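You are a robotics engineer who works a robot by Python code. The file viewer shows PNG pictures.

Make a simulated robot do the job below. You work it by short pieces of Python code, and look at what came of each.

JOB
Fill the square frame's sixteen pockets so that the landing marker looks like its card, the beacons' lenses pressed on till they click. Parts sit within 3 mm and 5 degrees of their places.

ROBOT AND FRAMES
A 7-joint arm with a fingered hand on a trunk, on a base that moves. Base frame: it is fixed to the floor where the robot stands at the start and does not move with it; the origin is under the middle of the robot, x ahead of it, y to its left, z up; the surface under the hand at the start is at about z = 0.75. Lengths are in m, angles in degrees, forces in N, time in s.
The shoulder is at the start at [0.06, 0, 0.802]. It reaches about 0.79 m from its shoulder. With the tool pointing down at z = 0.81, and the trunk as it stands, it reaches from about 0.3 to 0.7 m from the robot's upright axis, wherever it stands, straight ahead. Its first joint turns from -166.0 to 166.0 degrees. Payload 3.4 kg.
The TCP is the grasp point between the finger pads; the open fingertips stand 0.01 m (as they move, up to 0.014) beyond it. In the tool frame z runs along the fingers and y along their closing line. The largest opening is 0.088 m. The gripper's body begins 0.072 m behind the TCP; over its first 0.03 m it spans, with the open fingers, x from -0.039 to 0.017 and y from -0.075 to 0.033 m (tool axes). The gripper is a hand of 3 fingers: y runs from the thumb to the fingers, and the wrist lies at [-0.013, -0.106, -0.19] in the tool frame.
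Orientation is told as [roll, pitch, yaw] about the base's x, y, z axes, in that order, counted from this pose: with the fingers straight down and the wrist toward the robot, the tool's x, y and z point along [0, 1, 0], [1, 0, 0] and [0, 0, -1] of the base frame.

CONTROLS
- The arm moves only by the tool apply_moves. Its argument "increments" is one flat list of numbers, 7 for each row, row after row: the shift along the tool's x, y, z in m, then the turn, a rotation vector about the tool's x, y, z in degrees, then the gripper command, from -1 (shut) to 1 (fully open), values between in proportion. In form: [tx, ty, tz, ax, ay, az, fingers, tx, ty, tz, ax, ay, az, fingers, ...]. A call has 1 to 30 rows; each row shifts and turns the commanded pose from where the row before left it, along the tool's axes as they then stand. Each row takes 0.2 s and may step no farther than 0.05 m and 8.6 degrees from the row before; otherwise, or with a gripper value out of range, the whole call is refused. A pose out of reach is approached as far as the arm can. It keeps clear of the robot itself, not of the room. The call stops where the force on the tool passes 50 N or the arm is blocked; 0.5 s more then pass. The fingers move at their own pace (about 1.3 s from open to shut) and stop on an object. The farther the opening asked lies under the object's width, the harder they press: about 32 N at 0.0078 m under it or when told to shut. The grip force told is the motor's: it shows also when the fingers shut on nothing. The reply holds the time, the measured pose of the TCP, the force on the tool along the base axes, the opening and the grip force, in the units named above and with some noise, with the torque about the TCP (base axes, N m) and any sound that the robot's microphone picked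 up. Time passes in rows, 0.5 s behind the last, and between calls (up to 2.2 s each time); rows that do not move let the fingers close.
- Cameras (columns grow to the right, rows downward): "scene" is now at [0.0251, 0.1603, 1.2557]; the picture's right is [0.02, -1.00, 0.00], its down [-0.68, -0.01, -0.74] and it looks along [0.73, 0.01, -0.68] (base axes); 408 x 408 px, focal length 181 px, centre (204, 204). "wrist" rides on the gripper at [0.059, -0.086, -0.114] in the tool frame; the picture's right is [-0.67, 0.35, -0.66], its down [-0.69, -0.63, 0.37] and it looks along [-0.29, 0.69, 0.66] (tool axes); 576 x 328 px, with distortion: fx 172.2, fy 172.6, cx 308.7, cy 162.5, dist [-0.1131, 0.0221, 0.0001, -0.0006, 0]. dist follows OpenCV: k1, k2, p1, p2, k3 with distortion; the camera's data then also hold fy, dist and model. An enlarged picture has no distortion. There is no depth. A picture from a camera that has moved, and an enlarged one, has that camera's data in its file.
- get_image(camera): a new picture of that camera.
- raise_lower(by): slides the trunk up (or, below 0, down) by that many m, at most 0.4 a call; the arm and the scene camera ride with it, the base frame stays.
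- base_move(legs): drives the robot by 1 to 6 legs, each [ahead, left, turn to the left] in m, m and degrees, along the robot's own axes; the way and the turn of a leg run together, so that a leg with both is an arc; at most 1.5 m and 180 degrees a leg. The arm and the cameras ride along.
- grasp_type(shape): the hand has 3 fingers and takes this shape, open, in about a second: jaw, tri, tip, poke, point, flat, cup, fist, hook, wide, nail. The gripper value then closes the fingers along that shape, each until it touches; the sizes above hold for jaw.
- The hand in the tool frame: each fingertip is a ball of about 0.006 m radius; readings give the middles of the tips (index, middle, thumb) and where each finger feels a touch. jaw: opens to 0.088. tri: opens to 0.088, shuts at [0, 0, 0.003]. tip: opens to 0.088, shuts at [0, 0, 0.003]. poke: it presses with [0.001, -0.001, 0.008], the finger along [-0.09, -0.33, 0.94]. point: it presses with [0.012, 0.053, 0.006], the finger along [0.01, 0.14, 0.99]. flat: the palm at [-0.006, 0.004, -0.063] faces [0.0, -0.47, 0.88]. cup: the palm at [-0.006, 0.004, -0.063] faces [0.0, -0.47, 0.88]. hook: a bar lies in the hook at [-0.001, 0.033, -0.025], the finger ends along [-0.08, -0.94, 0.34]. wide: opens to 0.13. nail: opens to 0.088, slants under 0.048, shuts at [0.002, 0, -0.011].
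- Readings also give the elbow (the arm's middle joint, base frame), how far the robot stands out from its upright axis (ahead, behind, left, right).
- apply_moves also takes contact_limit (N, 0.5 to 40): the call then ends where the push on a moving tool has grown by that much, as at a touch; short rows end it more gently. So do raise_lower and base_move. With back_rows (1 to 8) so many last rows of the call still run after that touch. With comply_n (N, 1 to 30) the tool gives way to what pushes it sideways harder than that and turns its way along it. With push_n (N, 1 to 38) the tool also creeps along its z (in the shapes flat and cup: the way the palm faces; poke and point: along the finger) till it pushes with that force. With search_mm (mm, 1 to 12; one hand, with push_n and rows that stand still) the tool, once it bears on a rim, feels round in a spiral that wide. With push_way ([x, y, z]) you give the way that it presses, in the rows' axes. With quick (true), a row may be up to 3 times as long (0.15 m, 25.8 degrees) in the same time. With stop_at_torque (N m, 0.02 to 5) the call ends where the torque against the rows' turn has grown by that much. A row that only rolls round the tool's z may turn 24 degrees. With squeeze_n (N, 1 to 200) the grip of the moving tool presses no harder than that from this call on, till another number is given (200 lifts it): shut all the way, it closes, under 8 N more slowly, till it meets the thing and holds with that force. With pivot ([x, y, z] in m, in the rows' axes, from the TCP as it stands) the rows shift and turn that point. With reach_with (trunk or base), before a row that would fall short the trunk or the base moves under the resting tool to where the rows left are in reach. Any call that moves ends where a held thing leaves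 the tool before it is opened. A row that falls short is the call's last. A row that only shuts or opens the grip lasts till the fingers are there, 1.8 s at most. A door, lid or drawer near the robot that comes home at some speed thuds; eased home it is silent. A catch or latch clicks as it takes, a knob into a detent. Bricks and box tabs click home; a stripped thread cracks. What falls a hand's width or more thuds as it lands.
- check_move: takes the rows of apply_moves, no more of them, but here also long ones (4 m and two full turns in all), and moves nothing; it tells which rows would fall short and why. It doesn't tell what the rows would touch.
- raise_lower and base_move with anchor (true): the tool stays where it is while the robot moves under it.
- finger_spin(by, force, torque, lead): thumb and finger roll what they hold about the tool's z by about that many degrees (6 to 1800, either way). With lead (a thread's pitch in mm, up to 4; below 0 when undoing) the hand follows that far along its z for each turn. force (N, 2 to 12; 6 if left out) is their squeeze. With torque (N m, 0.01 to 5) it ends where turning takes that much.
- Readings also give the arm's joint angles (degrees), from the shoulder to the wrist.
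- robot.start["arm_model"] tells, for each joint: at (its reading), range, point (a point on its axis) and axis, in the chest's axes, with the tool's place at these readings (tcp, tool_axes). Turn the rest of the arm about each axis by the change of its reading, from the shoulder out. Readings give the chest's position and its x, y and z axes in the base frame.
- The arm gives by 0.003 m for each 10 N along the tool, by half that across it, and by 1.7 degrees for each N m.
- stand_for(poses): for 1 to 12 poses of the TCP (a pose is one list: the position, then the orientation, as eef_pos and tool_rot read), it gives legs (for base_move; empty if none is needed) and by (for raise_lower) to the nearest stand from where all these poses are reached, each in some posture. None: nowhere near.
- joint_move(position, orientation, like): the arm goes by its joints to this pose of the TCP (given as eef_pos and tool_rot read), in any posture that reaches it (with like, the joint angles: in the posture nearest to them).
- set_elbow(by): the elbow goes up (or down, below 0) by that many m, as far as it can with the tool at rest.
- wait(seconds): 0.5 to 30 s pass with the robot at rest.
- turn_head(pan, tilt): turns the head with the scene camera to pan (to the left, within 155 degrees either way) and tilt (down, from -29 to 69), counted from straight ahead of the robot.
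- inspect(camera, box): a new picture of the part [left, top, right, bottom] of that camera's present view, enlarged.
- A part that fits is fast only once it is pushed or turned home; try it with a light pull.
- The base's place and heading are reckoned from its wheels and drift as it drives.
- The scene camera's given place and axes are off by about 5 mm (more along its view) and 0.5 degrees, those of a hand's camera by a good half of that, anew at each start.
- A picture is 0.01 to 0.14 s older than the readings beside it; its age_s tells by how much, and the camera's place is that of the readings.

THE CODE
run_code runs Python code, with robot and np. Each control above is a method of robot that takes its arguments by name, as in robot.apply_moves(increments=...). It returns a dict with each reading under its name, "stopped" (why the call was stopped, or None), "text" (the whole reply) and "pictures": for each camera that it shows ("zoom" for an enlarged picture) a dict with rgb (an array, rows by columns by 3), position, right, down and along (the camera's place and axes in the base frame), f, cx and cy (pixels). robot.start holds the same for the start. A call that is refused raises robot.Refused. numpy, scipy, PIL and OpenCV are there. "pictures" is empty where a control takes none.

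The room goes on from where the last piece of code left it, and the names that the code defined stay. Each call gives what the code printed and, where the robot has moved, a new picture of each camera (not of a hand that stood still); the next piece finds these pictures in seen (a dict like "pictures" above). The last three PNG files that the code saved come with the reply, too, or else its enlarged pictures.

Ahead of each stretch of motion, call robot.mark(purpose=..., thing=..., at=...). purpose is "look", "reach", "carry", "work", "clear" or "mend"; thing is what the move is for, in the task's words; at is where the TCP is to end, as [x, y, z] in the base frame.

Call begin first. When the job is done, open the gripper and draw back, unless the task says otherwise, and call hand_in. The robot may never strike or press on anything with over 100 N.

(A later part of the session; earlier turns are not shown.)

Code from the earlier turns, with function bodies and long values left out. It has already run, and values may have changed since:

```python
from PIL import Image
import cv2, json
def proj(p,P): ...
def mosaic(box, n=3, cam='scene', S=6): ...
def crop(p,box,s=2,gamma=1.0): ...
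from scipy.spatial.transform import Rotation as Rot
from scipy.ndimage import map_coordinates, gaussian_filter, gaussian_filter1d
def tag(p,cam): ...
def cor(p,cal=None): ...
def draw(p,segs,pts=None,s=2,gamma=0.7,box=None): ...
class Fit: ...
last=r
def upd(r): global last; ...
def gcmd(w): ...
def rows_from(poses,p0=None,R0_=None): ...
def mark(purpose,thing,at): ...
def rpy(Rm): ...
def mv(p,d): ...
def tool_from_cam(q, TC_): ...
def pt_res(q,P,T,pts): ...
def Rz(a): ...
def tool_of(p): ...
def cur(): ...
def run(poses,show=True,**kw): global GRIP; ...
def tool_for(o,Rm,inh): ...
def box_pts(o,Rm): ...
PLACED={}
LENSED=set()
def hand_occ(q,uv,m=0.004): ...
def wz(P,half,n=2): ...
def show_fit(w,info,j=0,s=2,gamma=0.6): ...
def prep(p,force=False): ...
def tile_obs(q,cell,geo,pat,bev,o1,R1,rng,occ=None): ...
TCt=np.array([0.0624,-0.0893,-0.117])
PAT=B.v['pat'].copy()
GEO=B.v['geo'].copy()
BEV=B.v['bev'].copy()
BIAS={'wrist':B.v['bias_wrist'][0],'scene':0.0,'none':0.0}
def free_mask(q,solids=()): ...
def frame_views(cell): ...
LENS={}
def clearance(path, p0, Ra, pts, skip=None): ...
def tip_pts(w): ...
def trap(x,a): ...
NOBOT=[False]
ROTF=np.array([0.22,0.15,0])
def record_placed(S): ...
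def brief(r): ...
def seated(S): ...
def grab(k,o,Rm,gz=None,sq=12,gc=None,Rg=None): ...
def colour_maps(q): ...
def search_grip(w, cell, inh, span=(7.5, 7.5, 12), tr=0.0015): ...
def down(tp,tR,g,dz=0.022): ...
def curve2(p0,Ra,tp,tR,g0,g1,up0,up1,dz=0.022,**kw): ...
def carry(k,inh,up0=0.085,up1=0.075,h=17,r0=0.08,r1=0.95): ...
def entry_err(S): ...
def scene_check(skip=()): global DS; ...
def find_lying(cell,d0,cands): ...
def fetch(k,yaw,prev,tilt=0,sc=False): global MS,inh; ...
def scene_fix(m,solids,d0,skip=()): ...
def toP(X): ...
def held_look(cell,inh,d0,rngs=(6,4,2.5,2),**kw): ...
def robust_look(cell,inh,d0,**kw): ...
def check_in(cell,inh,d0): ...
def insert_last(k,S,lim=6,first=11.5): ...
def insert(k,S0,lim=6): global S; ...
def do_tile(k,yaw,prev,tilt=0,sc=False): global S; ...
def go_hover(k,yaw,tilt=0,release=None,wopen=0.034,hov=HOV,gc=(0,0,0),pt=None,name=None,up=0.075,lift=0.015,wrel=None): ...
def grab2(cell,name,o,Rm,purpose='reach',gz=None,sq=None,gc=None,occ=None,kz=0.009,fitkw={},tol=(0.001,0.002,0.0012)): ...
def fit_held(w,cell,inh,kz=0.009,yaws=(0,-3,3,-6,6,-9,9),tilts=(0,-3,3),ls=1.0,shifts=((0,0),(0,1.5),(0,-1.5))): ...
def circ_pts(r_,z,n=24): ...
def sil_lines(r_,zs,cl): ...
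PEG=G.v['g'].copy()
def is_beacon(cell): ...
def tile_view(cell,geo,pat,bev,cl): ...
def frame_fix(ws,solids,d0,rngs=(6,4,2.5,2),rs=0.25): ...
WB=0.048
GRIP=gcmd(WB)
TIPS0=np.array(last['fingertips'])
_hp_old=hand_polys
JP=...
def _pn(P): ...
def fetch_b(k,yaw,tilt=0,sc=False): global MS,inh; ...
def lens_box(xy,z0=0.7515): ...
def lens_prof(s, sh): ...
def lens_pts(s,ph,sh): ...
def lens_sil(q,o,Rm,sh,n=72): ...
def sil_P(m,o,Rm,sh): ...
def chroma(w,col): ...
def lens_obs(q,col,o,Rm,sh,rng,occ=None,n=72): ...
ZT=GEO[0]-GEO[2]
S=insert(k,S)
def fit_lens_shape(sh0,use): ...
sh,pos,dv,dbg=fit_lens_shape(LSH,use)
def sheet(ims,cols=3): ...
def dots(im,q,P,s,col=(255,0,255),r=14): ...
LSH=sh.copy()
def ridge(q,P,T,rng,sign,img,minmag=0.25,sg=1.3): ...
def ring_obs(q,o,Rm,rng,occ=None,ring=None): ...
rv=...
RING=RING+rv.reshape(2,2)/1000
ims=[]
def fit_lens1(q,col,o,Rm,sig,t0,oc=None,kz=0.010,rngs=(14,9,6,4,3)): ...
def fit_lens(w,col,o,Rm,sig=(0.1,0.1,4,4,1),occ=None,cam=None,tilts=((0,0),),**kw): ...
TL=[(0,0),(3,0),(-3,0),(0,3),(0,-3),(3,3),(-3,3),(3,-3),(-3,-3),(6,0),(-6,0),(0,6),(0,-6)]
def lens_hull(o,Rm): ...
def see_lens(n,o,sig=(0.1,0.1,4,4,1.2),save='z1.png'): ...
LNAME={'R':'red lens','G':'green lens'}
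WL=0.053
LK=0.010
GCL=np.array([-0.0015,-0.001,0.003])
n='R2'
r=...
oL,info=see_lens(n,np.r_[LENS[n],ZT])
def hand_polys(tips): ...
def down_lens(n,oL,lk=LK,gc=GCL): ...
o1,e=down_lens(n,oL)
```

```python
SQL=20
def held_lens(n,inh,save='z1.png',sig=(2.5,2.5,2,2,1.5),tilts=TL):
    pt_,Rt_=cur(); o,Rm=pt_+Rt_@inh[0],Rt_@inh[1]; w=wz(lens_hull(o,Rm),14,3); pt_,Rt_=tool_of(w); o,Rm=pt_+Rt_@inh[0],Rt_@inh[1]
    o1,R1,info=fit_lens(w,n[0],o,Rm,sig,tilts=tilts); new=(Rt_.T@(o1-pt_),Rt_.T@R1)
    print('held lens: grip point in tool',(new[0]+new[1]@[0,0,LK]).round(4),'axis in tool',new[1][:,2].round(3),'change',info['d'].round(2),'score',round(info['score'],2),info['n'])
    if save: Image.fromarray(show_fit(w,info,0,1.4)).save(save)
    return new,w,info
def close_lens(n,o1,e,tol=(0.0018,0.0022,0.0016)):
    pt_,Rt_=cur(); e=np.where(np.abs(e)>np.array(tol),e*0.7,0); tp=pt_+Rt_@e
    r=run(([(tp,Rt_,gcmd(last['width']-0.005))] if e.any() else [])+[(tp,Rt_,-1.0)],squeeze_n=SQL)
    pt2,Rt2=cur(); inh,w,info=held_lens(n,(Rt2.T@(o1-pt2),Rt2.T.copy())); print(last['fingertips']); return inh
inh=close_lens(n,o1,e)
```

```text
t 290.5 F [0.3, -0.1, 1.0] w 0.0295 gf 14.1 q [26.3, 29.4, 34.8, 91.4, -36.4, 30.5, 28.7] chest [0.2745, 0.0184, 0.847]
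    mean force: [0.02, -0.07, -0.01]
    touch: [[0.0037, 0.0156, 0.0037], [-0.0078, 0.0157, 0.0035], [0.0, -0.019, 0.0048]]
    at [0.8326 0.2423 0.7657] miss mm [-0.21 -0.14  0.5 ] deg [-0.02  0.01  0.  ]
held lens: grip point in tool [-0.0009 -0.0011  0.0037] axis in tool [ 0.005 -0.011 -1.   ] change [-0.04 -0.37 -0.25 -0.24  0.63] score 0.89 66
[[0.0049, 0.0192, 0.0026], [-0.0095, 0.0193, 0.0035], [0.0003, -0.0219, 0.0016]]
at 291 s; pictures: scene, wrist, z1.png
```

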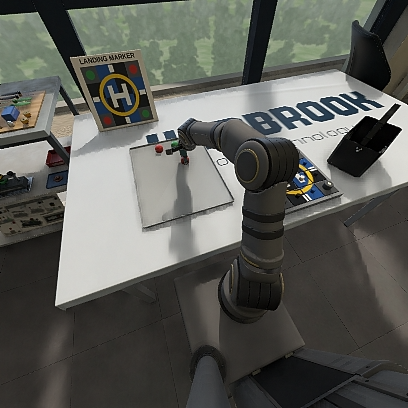

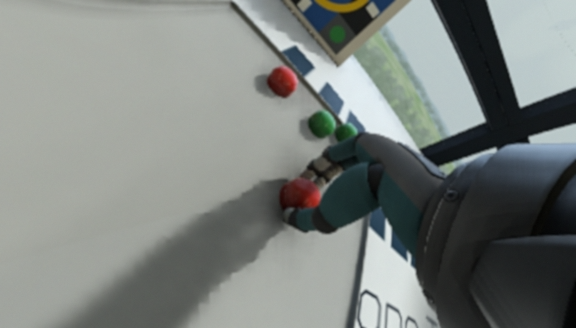

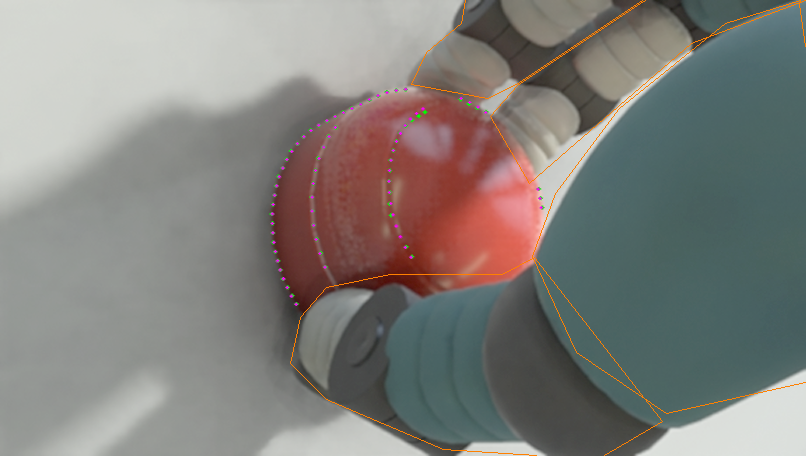

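```python
def peg_top(cell): return PLACED[cell][0]+[0,0,PEG[1]]
def lens_cloud(inh):
    P=np.vstack([circ_pts(r_,0,12)[0] for r_ in (0.009,0.018)]); return P@inh[1].T+inh[0]
def carry_lens(n,cell,inh,yaw,up0=0.09,up1=0.07,h=0.008,back=0.0):
    p0,Ra=cur(); Rl=Ra@inh[1]; cy=np.degrees(np.arctan2(Ra[1,1],Ra[0,1])); ly=np.degrees(np.arctan2(Rl[1,0],Rl[0,0]))
    tp,tR=tool_for(peg_top(cell)+[0,0,h],Rz(ly+yaw-cy),inh); b=-back*np.r_[Ra[:2,1],0]
    lift=[(p0+[0,0,0.004]+b*0.3,Ra,-1.0),(p0+[0,0,0.014]+b,Ra,-1.0)]
    path=lift+curve2(lift[-1][0],Ra,tp,tR,-1,-1,up0-0.014,up1,r0=0.08,r1=0.95)
    cl=clearance(path[2:],lift[-1][0],Ra,np.vstack([lens_cloud(inh),tip_pts(0.034)]),skip=n); ck=robot.check_move(increments=rows_from(path+[(tp-[0,0,0.03],tR,-1.0)],p0,Ra))['text'].split('\n')[0]
    print('rows',len(path),'clearance',cl,ck,'hand',rpy(tR).round(1)); assert 'every row is in reach' in ck and cl[0]>0.003
    mark('carry',LNAME[n[0]],tp); r=run(path); LENS.pop(n,None); return r
def lens_look(n,cell,inh,d0,rngs=(6,4,2.5,2),**kw):
    new,w,info=held_lens(n,inh,save=None,**kw); pt_,Rt_=tool_of(w); o,Rm=pt_+Rt_@new[0],Rt_@new[1]
    ws=[w]+frame_views(cell); d,fi=frame_fix(ws,[lens_hull(o,Rm)],d0,rngs)
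    q=mv(cor(w),d); pt,Rt=tool_from_cam(q,TCt); of=pt+Rt@new[0]; Rf=Rt@new[1]
    # the base itself, seen past the lens
    ob_,Rb_=PLACED[cell]; w2=wz(box_pts(ob_,Rb_),10); w3=mv(cor(w2),d); fm=free_mask(w3,[lens_hull(of,Rf)]); db=np.zeros(3); nb=0
    NOBOT[0]=True
    try:
        for rng in (5,3,2):
            o2=ob_+db/1000; ob=tile_obs(w3,cell,GEO,PAT,BEV,o2,Rb_,rng,occ=fm)
            if ob is None or len(ob['I'])<6: break
            G=Fit(); G.var('b',db,mean=np.zeros(3),sig=[0.4,0.4,0.3]); nb=len(ob['I'])
            G.add(['b'],lambda b,ob=ob:ob['wt']*(pt_res(w3,ob['P'][ob['I']]@Rb_.T+ob_+b/1000,ob['T'][ob['I']]@Rb_.T,ob['pts'])-BIAS['wrist']*ob['br'])/max(rng/4,0.7)); G.solve(3); db=G.v['b']
    finally: NOBOT[0]=False
    pg=peg_top(cell)+db/1000; e=(of-pg)*1000; tl=np.degrees(Rf[:2,2])
    print('  frame fix',d.round(2),'res',round(fi['res'],2),fi['n'],'base shift',db.round(2),nb); print('  lens rim vs peg top mm',e.round(2),'lean deg',tl.round(2))
    im=draw(w3,[],None if ob is None else ob['pts'],s=1.6,gamma=0.6); A_=Rt@Rt_.T
    dots(im,w3,(info['P']-pt_)@A_.T+pt,1.6,(0,255,255)); dots(im,w3,circ_pts(PEG[2],0,36)[0]+pg,1.6); dots(im,w3,circ_pts(PEG[2],-PEG[1],36)[0]+pg,1.6,(255,255,0)); Image.fromarray(im).save('w1.png')
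    return dict(inh=new,d=d,pt=pt,Rt=Rt,o=of,R=Rf,e=e,lean=tl,w=w,cell=cell,pg=pg,info=info,fi=fi,n=n)
cell=(3,0)
r=carry_lens(n,cell,inh,12); assert not r['stopped']
L=lens_look(n,cell,inh,np.r_[ROTF,0,0,0],rngs=(9,6,4,2.5,2))
```

```text
rows 18 clearance (np.float64(0.0076), (3, 0), 15) every row is in reach hand [ 0.3  0.6 12. ]
t 294.5 F [0.0, -0.6, -0.2] w 0.0255 gf 19.8 q [70.1, -16.4, 3.3, 131.2, 41.4, 52.1, -80.4] chest [0.2744, 0.0171, 0.8463]
    touch: [[0.0047, 0.0159, 0.004], [-0.0087, 0.0154, 0.0033], [-0.0002, -0.0178, 0.0035]]
    at [ 0.6093 -0.1096  0.8146] miss mm [ 2.43 -1.47  0.97] deg [ 0.04 -0.17  0.14]
held lens: grip point in tool [-0.001  -0.0011  0.0046] axis in tool [ 0.041 -0.005 -0.999] change [-2.07 -0.14 -0.01 -0.11 -0.9 ] score 0.89 66
  frame fix [ 0.11  0.12  0.32 -0.94 -0.36 -0.09] res 0.15 292 base shift [ 0.19 -0.01  0.62] 54
  lens rim vs peg top mm [ 1.33 -1.47  7.08] lean deg [-0.21  1.91]
at 295 s; pictures: scene, wrist, w1.png
```

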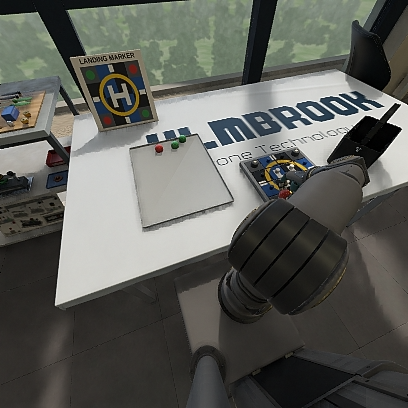

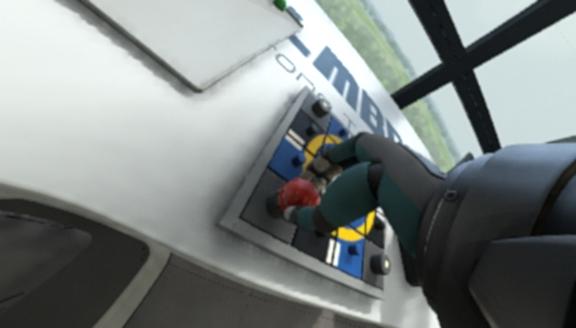

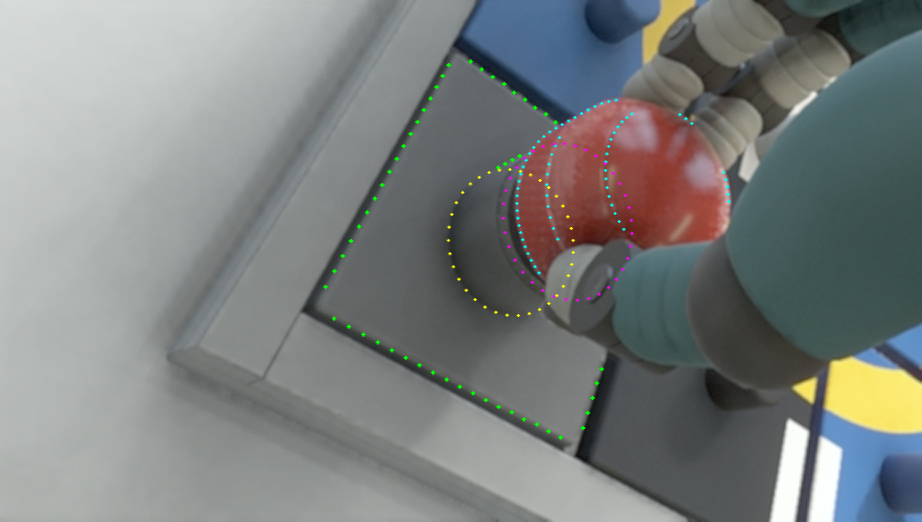

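```python
for i in range(3): new,w,info=held_lens(n,inh,save=None,tilts=[(0,0)] if i==0 else [(-2,0)] if i==1 else [(2,0)]); print(info['sd'].round(2))
Image.fromarray(show_fit(w,info,0,2.2)).save('a.png'); print(last['fingertips'])
```

```text
held lens: grip point in tool [-0.001  -0.0012  0.0045] axis in tool [ 0.042 -0.002 -0.999] change [-2.14  0.02 -0.03 -0.1  -0.87] score 0.89 65
[0.24 0.31 0.19 0.06 0.24]
held lens: grip point in tool [-0.001  -0.0011  0.0046] axis in tool [ 0.041 -0.006 -0.999] change [-2.05 -0.19  0.   -0.12 -0.91] score 0.89 67
[0.23 0.3  0.19 0.06 0.24]
held lens: grip point in tool [-0.0009 -0.0012  0.0045] axis in tool [ 0.042  0.004 -0.999] change [-2.27  0.37 -0.02 -0.09 -0.89] score 0.89 64
[0.24 0.32 0.2  0.06 0.26]
[[0.0046, 0.0183, 0.0038], [-0.0092, 0.0195, 0.0028], [0.0003, -0.0214, 0.0017]]
at 295 s; pictures: a.png
```

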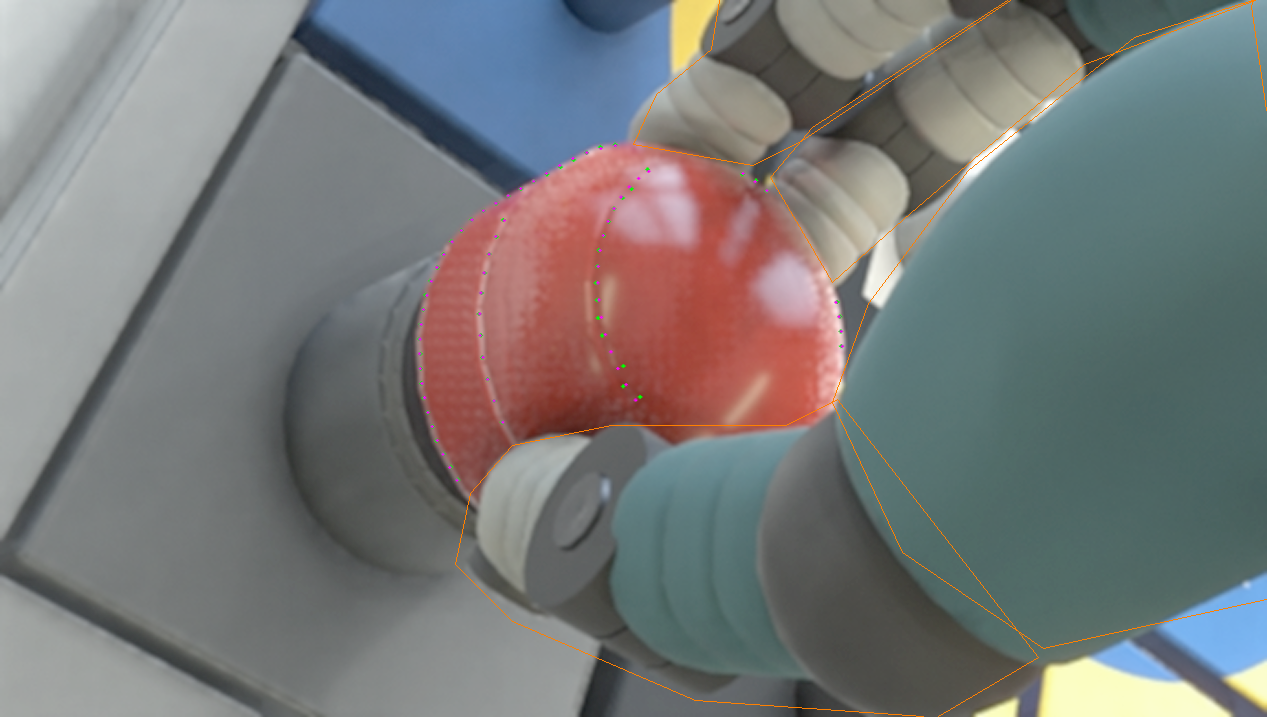

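```python
def aim_lens(L,h,dx=0,dy=0):
    z=L['R'][:,2]; ax=np.cross(z,[0,0,1.]); Rm=Rot.from_rotvec(ax).as_matrix()@L['R']
    tp,tR=tool_for(L['pg']+np.array([dx,dy,h])/1000,Rm,L['inh']); p0,Ra=tool_of(L['w']); A=Ra@L['Rt'].T
    return p0+A@(tp-L['pt']),A@tR
path=[(*aim_lens(L,h),-1.0) for h in (5,3,1.2,-0.6,-2.6,-5,-7.5,-9.5)]
mark('carry',LNAME[n[0]],path[-1][0]); r=run(path,contact_limit=6); print(r['text'].split('\n')[:7])
L2=lens_look(n,cell,L['inh'],L['d'])
```

```text
t 296.5 F [1.1, -0.4, 3.0] w 0.0256 gf 20.0 q [69.6, -14.9, 2.0, 133.2, 43.5, 51.1, -83.4] chest [0.2744, 0.017, 0.8464]
    touch: [[0.0038, 0.0161, 0.0037], [-0.0089, 0.015, 0.0047], [-0.0005, -0.0187, 0.0035]]
    at [ 0.6057 -0.1067  0.7971] miss mm [-2.39  1.94 -0.92] deg [-0.12 -0.26  0.07]
['t: 296.5', 'eef_pos: [0.6046, -0.1073, 0.7996]', 'tool_rot: [1.9, 0.1, 12.2]', 'wrist_force: [1.1, -0.4, 3.0]', 'torque: [-0.03, -0.03, 0.07]', 'width: 0.0256', 'gripper_force: 20.0']
held lens: grip point in tool [-0.0011 -0.0014  0.0043] axis in tool [ 0.059 -0.012 -0.998] change [-0.96 -0.58 -0.25 -0.21  0.29] score 0.92 72
  frame fix [-0.03  0.14  0.01 -0.22 -0.42  1.58] res 0.11 249 base shift [-0.82  0.43  0.01] 45
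  lens rim vs peg top mm [-1.    0.14 -7.79] lean deg [-0.82  1.23]
at 296 s; pictures: scene, wrist, w1.png
```

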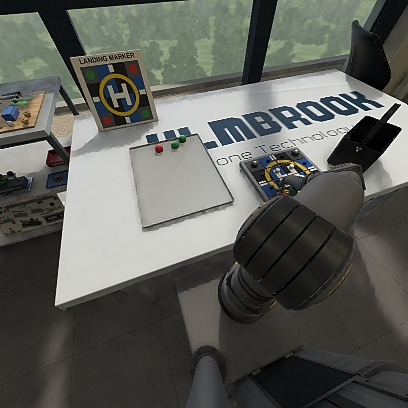

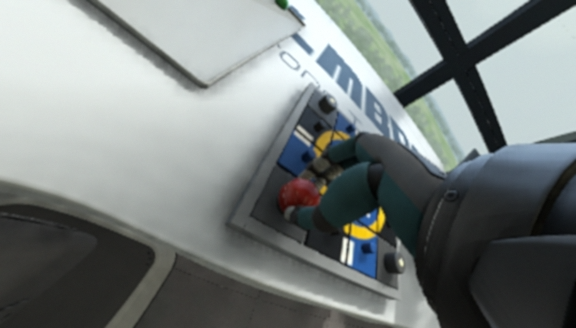

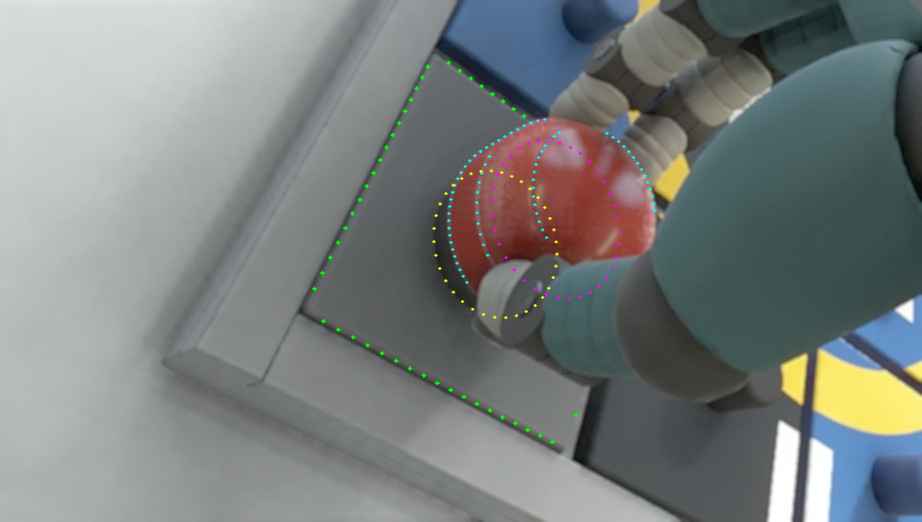

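```python
def press(n,f=20,rows=7):
    p0,Ra=cur(); mark('work',LNAME[n[0]],p0-[0,0,0.002])
    r=upd(robot.apply_moves(increments=[0,0,0,0,0,0,-1]*rows,push_n=f,push_way=[float(x) for x in Ra.T@[0,0,-1.]]))
    print('\n'.join(l for l in r['text'].split('\n') if not any(l.startswith(s) for s in('elbow','joints allow','trunk','robot x','stands','chest','head','shape')))); print('moved mm',((cur()[0]-p0)*1000).round(2),r['stopped']); return r
r=press(n)
L3=lens_look(n,cell,L2['inh'],L2['d'])
```

```text
t: 298.0
eef_pos: [0.6053, -0.1073, 0.7979]
tool_rot: [1.8, -0.1, 12.1]
wrist_force: [0.7, 1.4, 19.4]
mean force: [1.41, 0.58, 15.58]
torque: [-0.02, 0.03, -0.01]
width: 0.0264
gripper_force: 20.6
fingertips: [[0.005, 0.0189, 0.0032], [-0.0099, 0.0196, 0.0014], [-0.0008, -0.0221, 0.0021]]
touch: [[0.0038, 0.0166, 0.0042], [-0.0094, 0.0157, 0.0034], [-0.0002, -0.018, 0.0049]]
joint angles: [69.3, -14.5, 1.8, 133.4, 43.9, 50.4, -83.9]
heard: snap
moved mm [ 0.82 -0.52 -0.36] None
held lens: grip point in tool [-0.001  -0.0013  0.003 ] axis in tool [ 0.041  0.005 -0.999] change [0.83 1.16 0.07 0.11 1.28] score 0.88 65
  frame fix [ 0.02  0.1   0.08 -0.72 -0.52 -0.93] res 0.11 249 base shift [-0.73  0.46 -0.03] 45
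  lens rim vs peg top mm [-0.71 -0.04 -9.32] lean deg [0.14 0.44]
at 298 s; pictures: scene, wrist, w1.png
```

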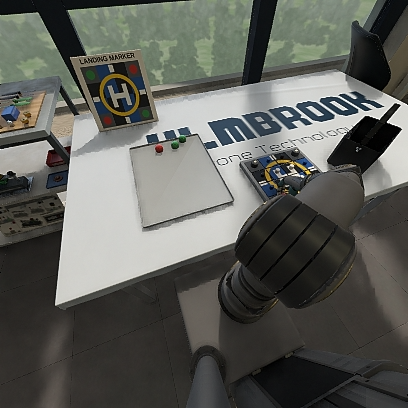

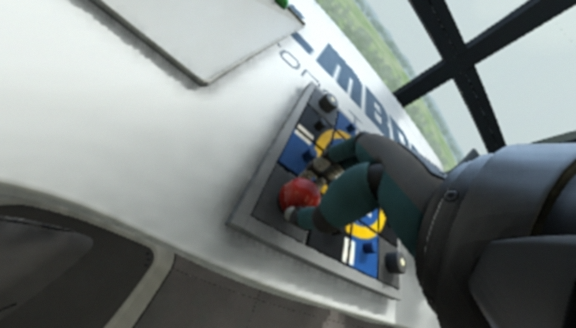

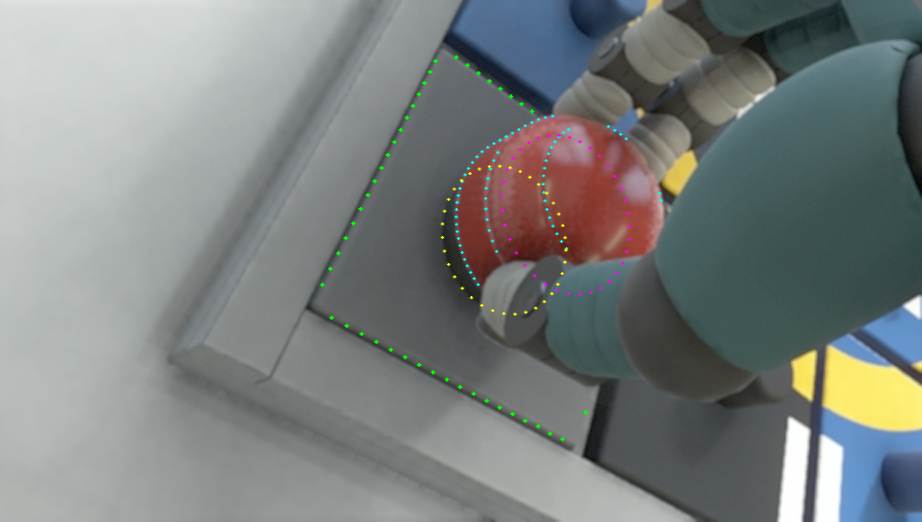

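```python
def nudge(dz,still=2,steps=2,**kw):
    p0,Ra=cur(); v=Ra.T@[0,0,dz/steps]
    r=upd(robot.apply_moves(increments=[*map(float,v),0,0,0,-1]*steps+[0,0,0,0,0,0,-1]*still,**kw)); brief(r); print('moved mm',((cur()[0]-p0)*1000).round(2),r['eef_pos']); return r
mark('work',LNAME[n[0]],cur()[0]+[0,0,0.004])
r=nudge(0.004,still=0)
```

```text
t 298.7 F [1.1, -0.7, 10.6] w 0.0263 gf 19.9 q [69.2, -14.7, 1.8, 133.4, 43.7, 50.6, -83.5] chest [0.2727, 0.0167, 0.8453]
    touch: [[0.0035, 0.016, 0.0033], [-0.0094, 0.0156, 0.0029], [0.0002, -0.0175, 0.004]]
moved mm [-0.94  0.46 -0.35] [0.6048, -0.1066, 0.7982]
at 299 s; pictures: scene, wrist
```

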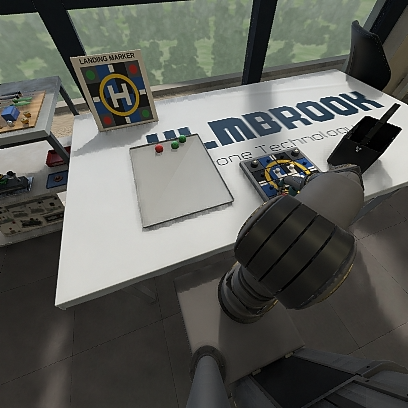

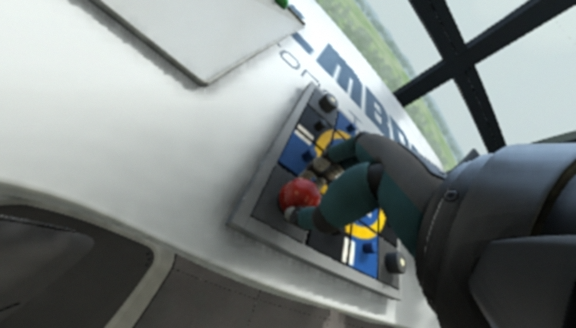

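```python
def base_rise(cell,L):
    # height of the base over its pocket's floor, and of the lens over the base
    ob_,Rb_=PLACED[cell]; w2=wz(box_pts(ob_,Rb_),10); q=mv(cor(w2),L['d']); fm=free_mask(q,[lens_hull(L['o'],L['R'])]); out=[]
    NOBOT[0]=True
    try:
        for z0 in (0,1.5,3,4.5):
            db=np.array([0,0,z0])
            for rng in (4,3,2):
                ob=tile_obs(q,cell,GEO,PAT,BEV,ob_+db/1000,Rb_,rng,occ=fm); G=Fit(); G.var('b',db,mean=np.array([0,0,z0]),sig=[0.3,0.3,2])
                G.add(['b'],lambda b,ob=ob:ob['wt']*(pt_res(q,ob['P'][ob['I']]@Rb_.T+ob_+b/1000,ob['T'][ob['I']]@Rb_.T,ob['pts'])-BIAS['wrist']*ob['br'])/max(rng/4,0.7)); G.solve(3); db=G.v['b']
            out.append((round(np.exp(-0.5*(G.r/1.5)**2).sum()/ob['tot'],2),db.round(2)))
    finally: NOBOT[0]=False
    print('base shift candidates',out); return w2
WB0=wz(box_pts(*PLACED[cell]),10)
r=nudge(0.008,still=3,steps=3)
L4=lens_look(n,cell,L3['inh'],L3['d']); WB1=base_rise(cell,L4)
Image.fromarray(sheet([crop(x,[0,0,576,326],1.4,0.6) for x in (WB0,WB1)],2)).save('a.png')
```

```text
t 299.9 F [1.9, 0.7, -1.3] w 0.0259 gf 19.6 q [69.3, -15.1, 1.5, 132.9, 43.2, 51.4, -83.0] chest [0.2734, 0.0168, 0.8464]
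    mean force: [1.91, 0.58, -1.25]
    touch: [[0.0048, 0.0159, 0.0034], [-0.0087, 0.0144, 0.0045], [0.0002, -0.0176, 0.0044]]
moved mm [-1.24 -0.47  3.22] [0.6049, -0.1077, 0.8011]
held lens: grip point in tool [-0.0013 -0.0011  0.0048] axis in tool [ 0.036 -0.027 -0.999] change [ 0.65 -1.72  0.3  -0.17 -1.82] score 0.89 75
  frame fix [ 0.05  0.03  0.04  0.75 -0.5   0.3 ] res 0.12 256 base shift [-0.28  0.29  0.46] 46
  lens rim vs peg top mm [-1.19  0.1  -7.41] lean deg [-1.43 -0.33]
base shift candidates [(np.float64(0.94), array([-0.65,  0.23,  1.23])), (np.float64(0.71), array([-0.29,  0.73,  2.26])), (np.float64(0.71), array([-0.31,  0.73,  2.3 ])), (np.float64(0.68), array([-0.31,  0.71,  2.31]))]
at 300 s; pictures: scene, wrist, w1.png, a.png
```

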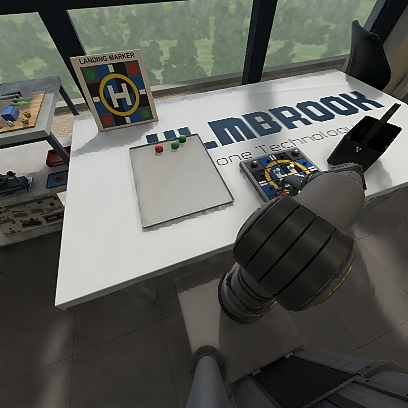

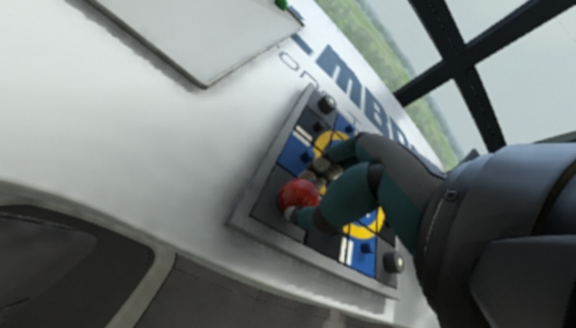

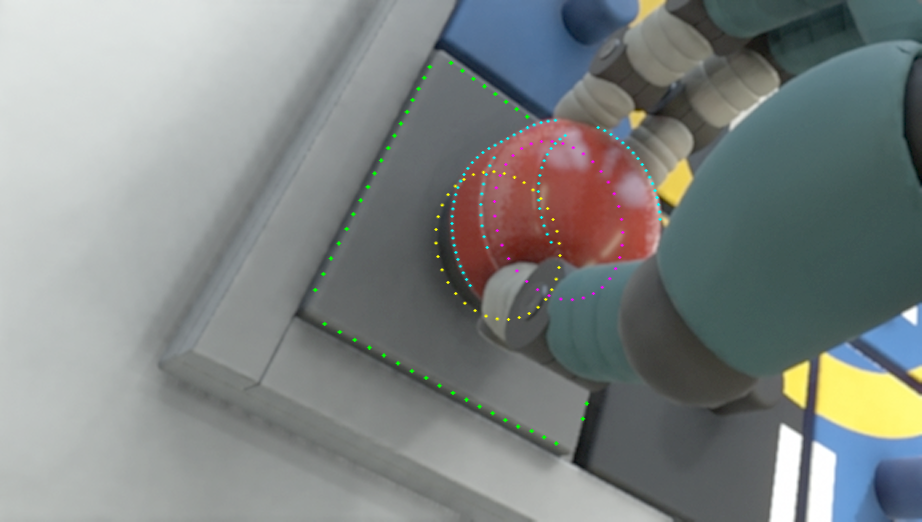

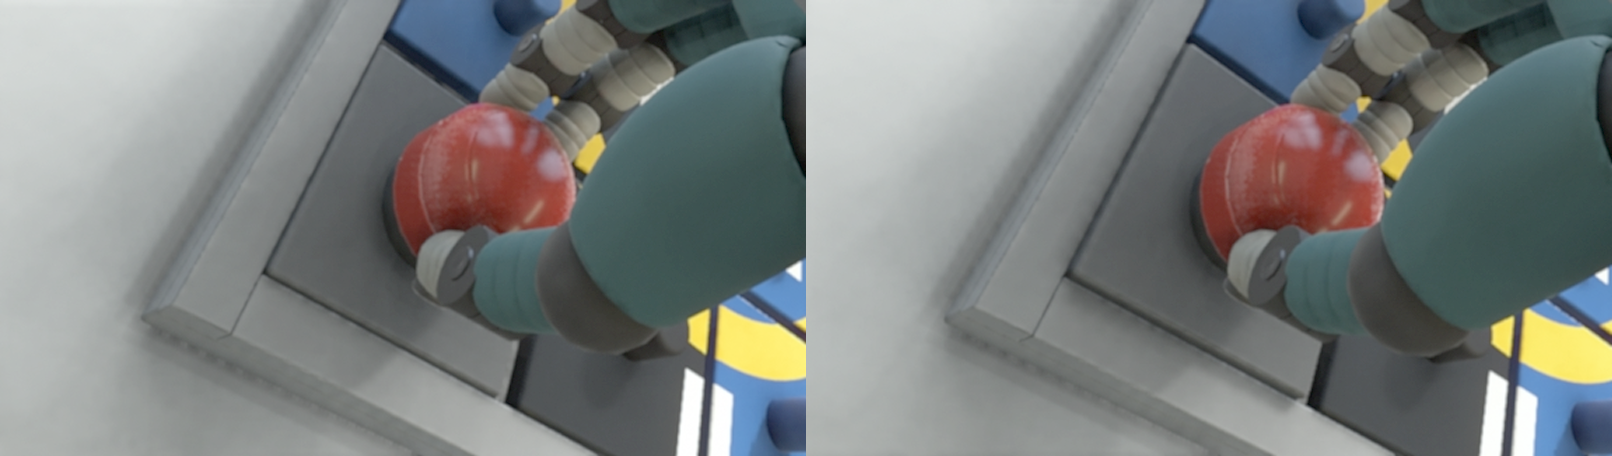

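```python
def set_back(n,cell,dz=0.003):
    p0,Ra=cur(); F=np.array(last.get('mean_force',last['wrist_force'])); sh=np.r_[np.clip(F[:2]*0.0004,-0.001,0.001),-dz]
    mark('work',LNAME[n[0]],p0+sh); r=run([(p0+sh*0.6,Ra,-1.0),(p0+sh,Ra,-1.0)]); LENSED.add(cell); return r
print([k_ for k_ in last])
r=set_back(n,cell)
prev=LNAME[n[0]]; n='G1'
r=go_hover(n,23,1,release=prev,gc=GCL*[1,1,0],wopen=WL,pt=np.r_[LENS[n],ZT+0.045],name=LNAME[n[0]],up=0.075,lift=0.027,wrel=WL); assert not r['stopped']
oL,info=see_lens(n,np.r_[LENS[n],ZT])
MS=prep(tag(mosaic([226,130,362,266],n=1),'scene')); Image.fromarray(crop(MS,[0,0,816,620],1.5,0.7)).save('z2.png')
```

```text
['stopped', 'text', 't', 'eef_pos', 'tool_rot', 'wrist_force', 'mean force', 'torque', 'width', 'gripper_force', 'shape', 'fingertips', 'touch', 'joint angles', 'elbow', "joints allow a turn about the tool's z of", 'trunk travel left (down, up)', 'robot x, y, heading', 'stands out', 'chest position', 'chest axes', 'head pan, tilt', 'pictures']
t 300.7 F [-0.3, -0.7, -0.6] w 0.0258 gf 20.2 q [69.1, -14.7, 1.6, 133.1, 43.3, 51.0, -83.2] chest [0.2732, 0.0168, 0.8464]
    touch: [[0.004, 0.0155, 0.0038], [-0.0085, 0.0147, 0.0042], [0.0006, -0.0175, 0.0039]]
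    at [ 0.6069 -0.1069  0.7987] miss mm [ 1.79 -0.    2.13] deg [0.03 0.03 0.01]
rows 20 clearance (np.float64(0.0064), (3, 0), 2) every row is in reach
t 306.5 F [1.0, 0.0, -0.4] w 0.052 gf 0.0 q [8.3, 57.2, 27.4, 37.8, -27.1, 50.9, 7.6] chest [0.2739, 0.0172, 0.8469]
    at [0.9312 0.2985 0.7948] miss mm [-0.56  1.63 -1.7 ] deg [0.19 0.29 0.06]
lens [0.9313 0.2945 0.7517] change [-0.03 -0.1  -0.17 -0.66  0.22] score 0.84 113 grip point in tool [-0.0039 -0.002   0.0331]
at 306 s; pictures: scene, wrist, z1.png, z2.png
```

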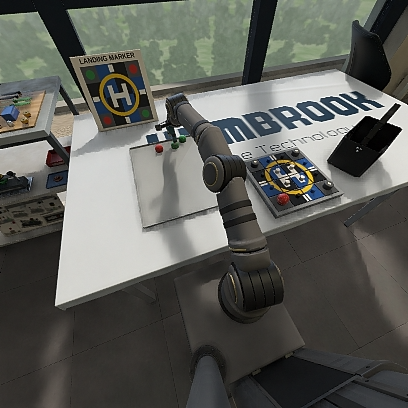

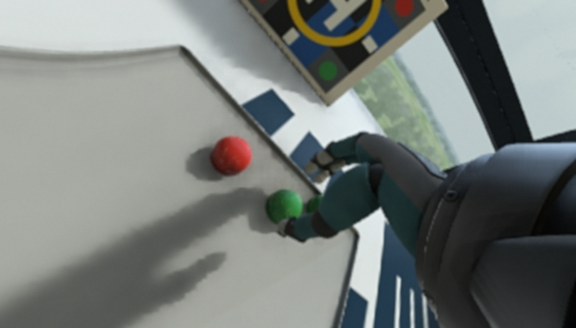

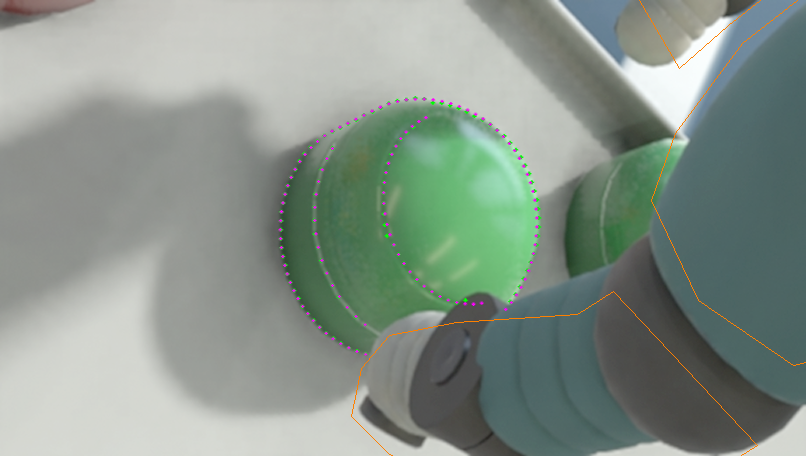

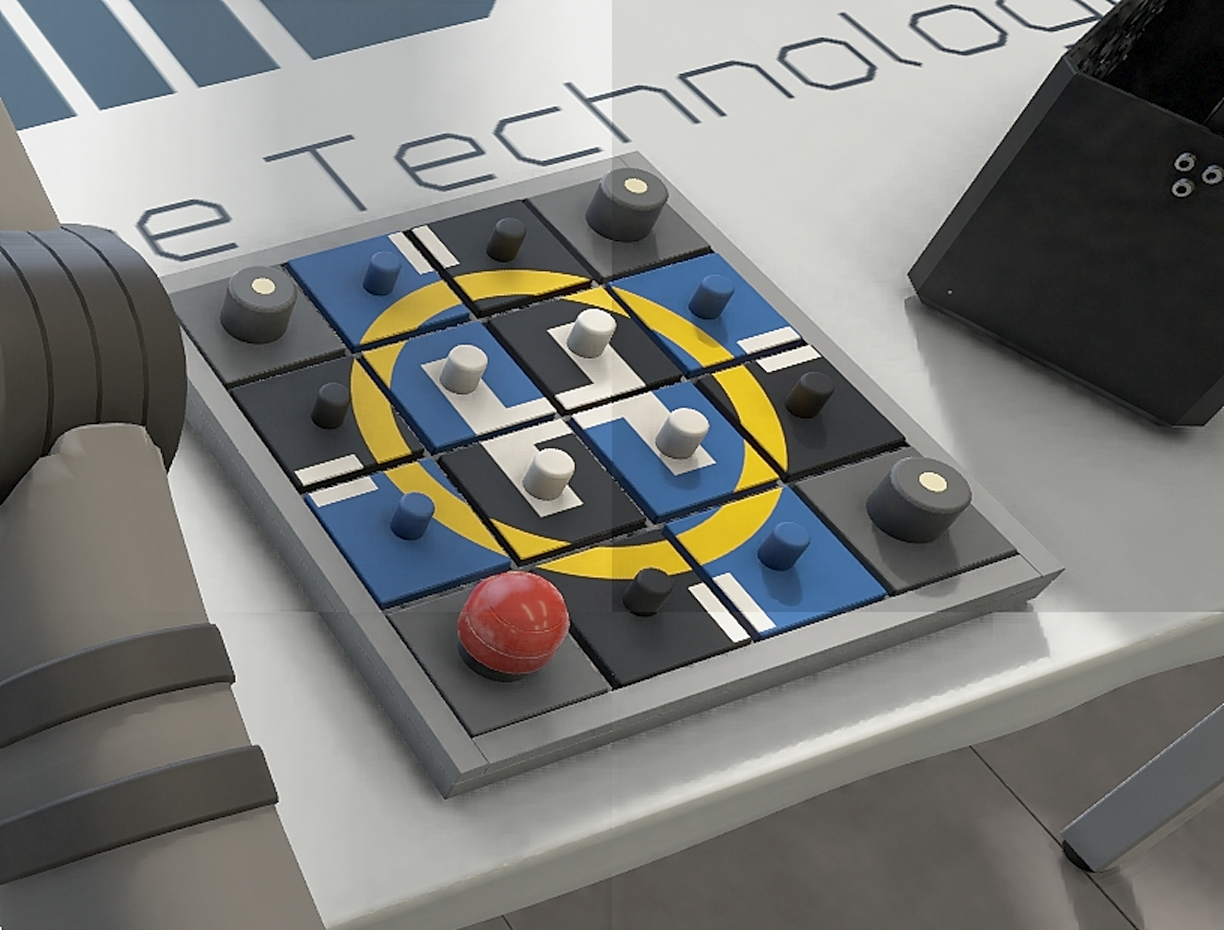

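```python
o1,e=down_lens(n,oL,lk=0.0095); assert np.abs(e).max()<0.005
inh=close_lens(n,o1,e); assert last['gripper_force']>5 and 0.022<last['width']<0.034
cell=(3,3)
r=carry_lens(n,cell,inh,-38,up0=0.10,up1=0.075,h=0.009,back=0.003); assert not r['stopped']
L=lens_look(n,cell,inh,np.r_[ROTF,0,0,0],rngs=(9,6,4,2.5,2))
```

```text
t 308.3 F [0.1, 0.3, 0.2] w 0.052 gf 0.0 q [10.0, 56.5, 26.5, 45.1, -27.3, 44.6, 9.0] chest [0.2739, 0.0172, 0.8469]
    at [0.9311 0.294  0.7622] miss mm [-0.52 -2.21 -2.46] deg [ 0.07  0.06 -0.04]
lens [0.9312 0.2941 0.7509] change [ 0.01 -0.11 -0.17 -0.38 -0.86] score 0.77 122 grip point in tool [0.0001 0.0001 0.0013]
off by mm [ 1.55  1.07 -1.18] [[0.006, 0.0314, 0.0031], [-0.0105, 0.0318, 0.0033], [-0.0012, -0.0346, 0.0033]]
t 309.9 F [0.2, 0.0, -0.2] w 0.0269 gf 20.0 q [9.9, 56.5, 26.5, 44.9, -27.3, 44.8, 8.9] chest [0.2739, 0.0172, 0.8469]
    mean force: [0.06, -0.07, 0.19]
    touch: [[0.0043, 0.0157, 0.0022], [-0.0075, 0.014, 0.0021], [0.0012, -0.0182, 0.0021]]
    at [0.931  0.2944 0.7626] miss mm [-0.07  0.39  0.44] deg [-0.02  0.04  0.01]
held lens: grip point in tool [ 0.0006 -0.0002 -0.0003] axis in tool [ 0.019 -0.014 -1.   ] change [-0.05 -1.71 -0.59  0.78  2.02] score 0.92 59
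[[0.005, 0.019, 0.0032], [-0.01, 0.0166, 0.0029], [-0.0003, -0.0206, 0.0018]]
rows 24 clearance (np.float64(0.0074), (3, 3), 21) every row is in reach hand [  1.1   0.8 -38. ]
t 316.0 F [0.5, -0.8, 0.5] w 0.0255 gf 20.2 q [72.0, 9.1, 4.0, 104.2, 10.8, 31.4, -16.5] chest [0.2734, 0.0165, 0.8462]
    touch: [[0.0042, 0.016, 0.0021], [-0.0081, 0.0138, 0.0033], [0.0006, -0.0179, 0.0027]]
    at [ 0.6757 -0.2898  0.815 ] miss mm [1.95 0.61 4.39] deg [-0.14 -0.06  0.01]
held lens: grip point in tool [0.0006 0.0005 0.    ] axis in tool [ 0.023  0.    -1.   ] change [ 0.32  0.8   0.55 -0.4  -0.29] score 0.91 61
  frame fix [ 0.28 -0.02  0.05 -1.28 -1.13 -0.99] res 0.12 365 base shift [ 0.14  0.49 -0.11] 25
  lens rim vs peg top mm [ 1.09 -0.73 11.73] lean deg [ 0.72 -0.46]
at 316 s; pictures: scene, wrist, z1.png, w1.png
```

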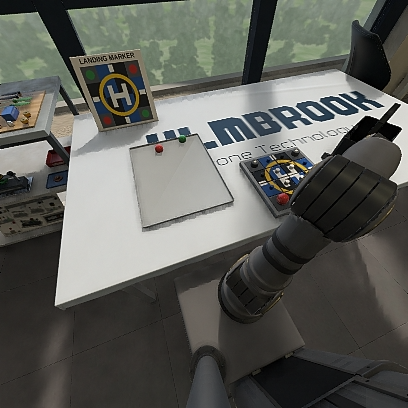

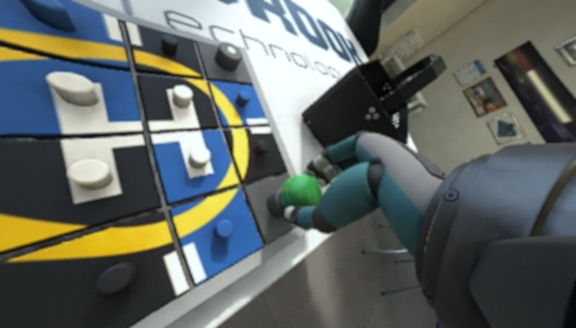

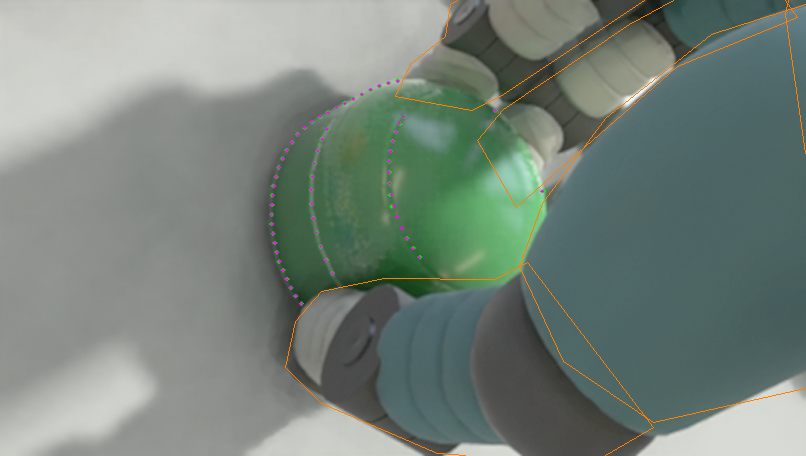

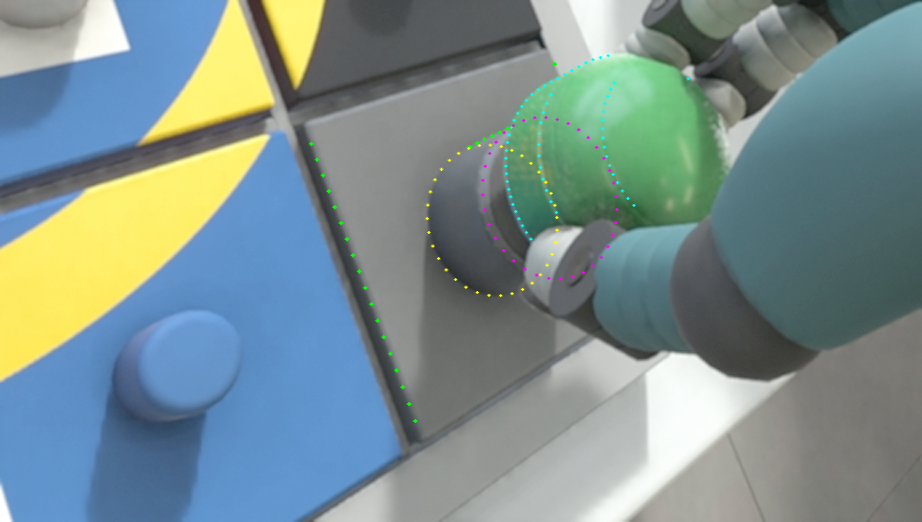

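```python
def lens_on(L):
    n,cell=L['n'],L['cell']; h0=L['e'][2]
    hs=[h for h in (8.5,5.5,3,1,-1,-3.2,-5.8,-8.3) if h<h0-1.5]
    path=[(*aim_lens(L,h),-1.0) for h in hs]
    mark('carry',LNAME[n[0]],path[-1][0]); r=run(path,contact_limit=6)
    return lens_look(n,cell,L['inh'],L['d'])
L2=lens_on(L)
assert L2['e'][2]<-3.5 and np.abs(L2['e'][:2]).max()<2
r=press(n)
L3=lens_look(n,cell,L2['inh'],L2['d'])
```

```text
t 318.0 F [-1.7, -0.4, 0.5] w 0.0254 gf 20.7 q [72.4, 9.9, 4.4, 107.2, 12.8, 26.9, -18.9] chest [0.2733, 0.0165, 0.8462]
    touch: [[0.0036, 0.0159, 0.0019], [-0.0079, 0.0143, 0.0026], [0.0011, -0.018, 0.0017]]
    at [ 0.6752 -0.2881  0.7942] miss mm [ 0.73  0.92 -0.79] deg [-0.05 -0.   -0.05]
held lens: grip point in tool [ 0.0006  0.0004 -0.0001] axis in tool [ 0.03   0.003 -1.   ] change [-0.22  0.36 -0.07  0.02  0.08] score 0.91 59
  frame fix [ 0.37 -0.04  0.2  -1.43 -2.94  0.64] res 0.12 350 base shift [-0.15  0.4  -0.14] 20
  lens rim vs peg top mm [ 1.03 -0.63 -7.5 ] lean deg [0.35 0.18]
t: 319.5
eef_pos: [0.6739, -0.2903, 0.7925]
tool_rot: [1.0, -0.7, -38.1]
wrist_force: [-2.5, 0.7, 18.5]
mean force: [-2.03, 0.43, 13.62]
torque: [-0.01, 0.04, -0.02]
width: 0.0259
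gripper_force: 20.0
fingertips: [[0.0045, 0.0175, 0.0031], [-0.0102, 0.0167, 0.0017], [-0.0017, -0.0211, 0.0017]]
touch: [[0.0037, 0.0152, 0.0033], [-0.0077, 0.0128, 0.0019], [0.0002, -0.0183, 0.0022]]
joint angles: [72.5, 10.5, 4.5, 107.8, 13.5, 25.2, -19.6]
heard: snap
moved mm [ 0.7  -2.12 -3.72] None
held lens: grip point in tool [ 0.0002  0.0004 -0.001 ] axis in tool [ 0.023  0.019 -1.   ] change [ 0.9   0.49 -0.26 -0.31  0.97] score 0.9 60
  frame fix [ 0.45 -0.08  0.26 -1.84 -1.8  -1.17] res 0.14 305 base shift [-0.07  0.2  -0.11] 19
  lens rim vs peg top mm [  1.17  -1.42 -12.22] lean deg [ 0.39 -0.37]
at 320 s; pictures: scene, wrist, w1.png
```

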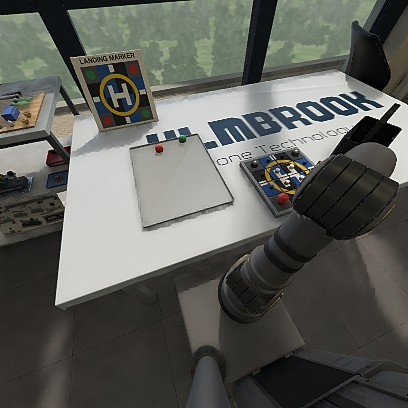

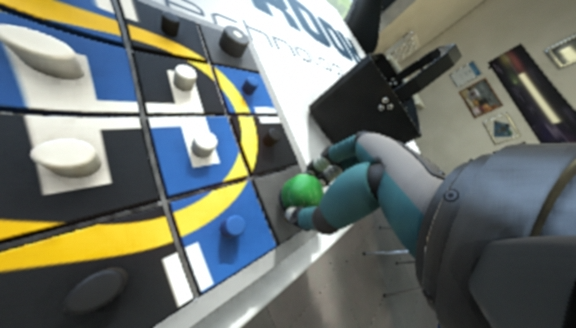

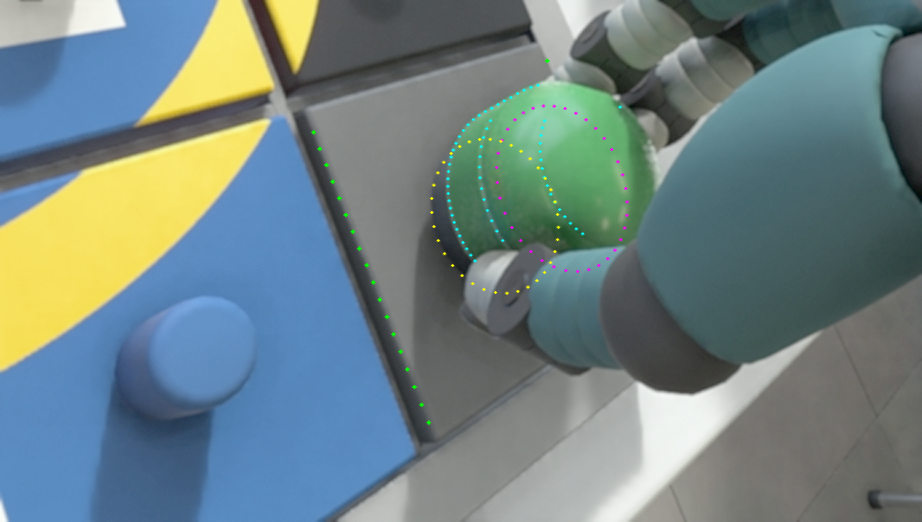

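```python
def pull(n,cell,L3):
    F=np.array(last['wrist_force']); dz=F[2]/2.15/1000+0.003; p0,Ra=cur(); WB0=wz(box_pts(*PLACED[cell]),10)
    v=Ra.T@np.r_[np.clip(F[:2]*0.0003,-0.001,0.001),dz]/4; mark('work',LNAME[n[0]],p0+[0,0,0.003])
    r=upd(robot.apply_moves(increments=[*map(float,v),0,0,0,-1]*4+[0,0,0,0,0,0,-1]*2)); brief(r); print('moved mm',((cur()[0]-p0)*1000).round(2),[l for l in r['text'].split('\n') if 'heard' in l])
    L4=lens_look(n,cell,L3['inh'],L3['d']); WB1=base_rise(cell,L4)
    Image.fromarray(sheet([crop(x,[0,0,576,326],1.4,0.6) for x in (WB0,WB1)],2)).save('a.png'); return L4
L4=pull(n,cell,L3)
```

```text
t 321.1 F [1.4, -1.2, -0.7] w 0.0249 gf 20.1 q [72.4, 10.0, 4.2, 107.7, 13.4, 26.2, -19.5] chest [0.2749, 0.0162, 0.846]
    mean force: [0.64, -0.58, 0.18]
    touch: [[0.0043, 0.0157, 0.0022], [-0.009, 0.0139, 0.0032], [-0.0006, -0.0175, 0.0009]]
moved mm [-3.21  1.13  0.27] []
held lens: grip point in tool [ 0.0005 -0.0001 -0.0006] axis in tool [ 0.025  0.015 -1.   ] change [-0.21 -0.12 -0.2   0.53 -0.47] score 0.9 59
  frame fix [ 0.37 -0.02  0.11  0.74 -2.34  0.51] res 0.12 327 base shift [-0.12  0.31 -0.2 ] 20
  lens rim vs peg top mm [ -0.03  -0.63 -10.55] lean deg [ 0.66 -0.52]
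base shift candidates [(np.float64(0.99), array([-0.  ,  0.01, -0.79])), (np.float64(0.1), array([ 0.01, -0.03,  1.93])), (np.float64(0.09), array([ 0.  , -0.01,  3.15])), (np.float64(0.05), array([-0.  ,  0.01,  4.24]))]
at 321 s; pictures: scene, wrist, w1.png, a.png
```

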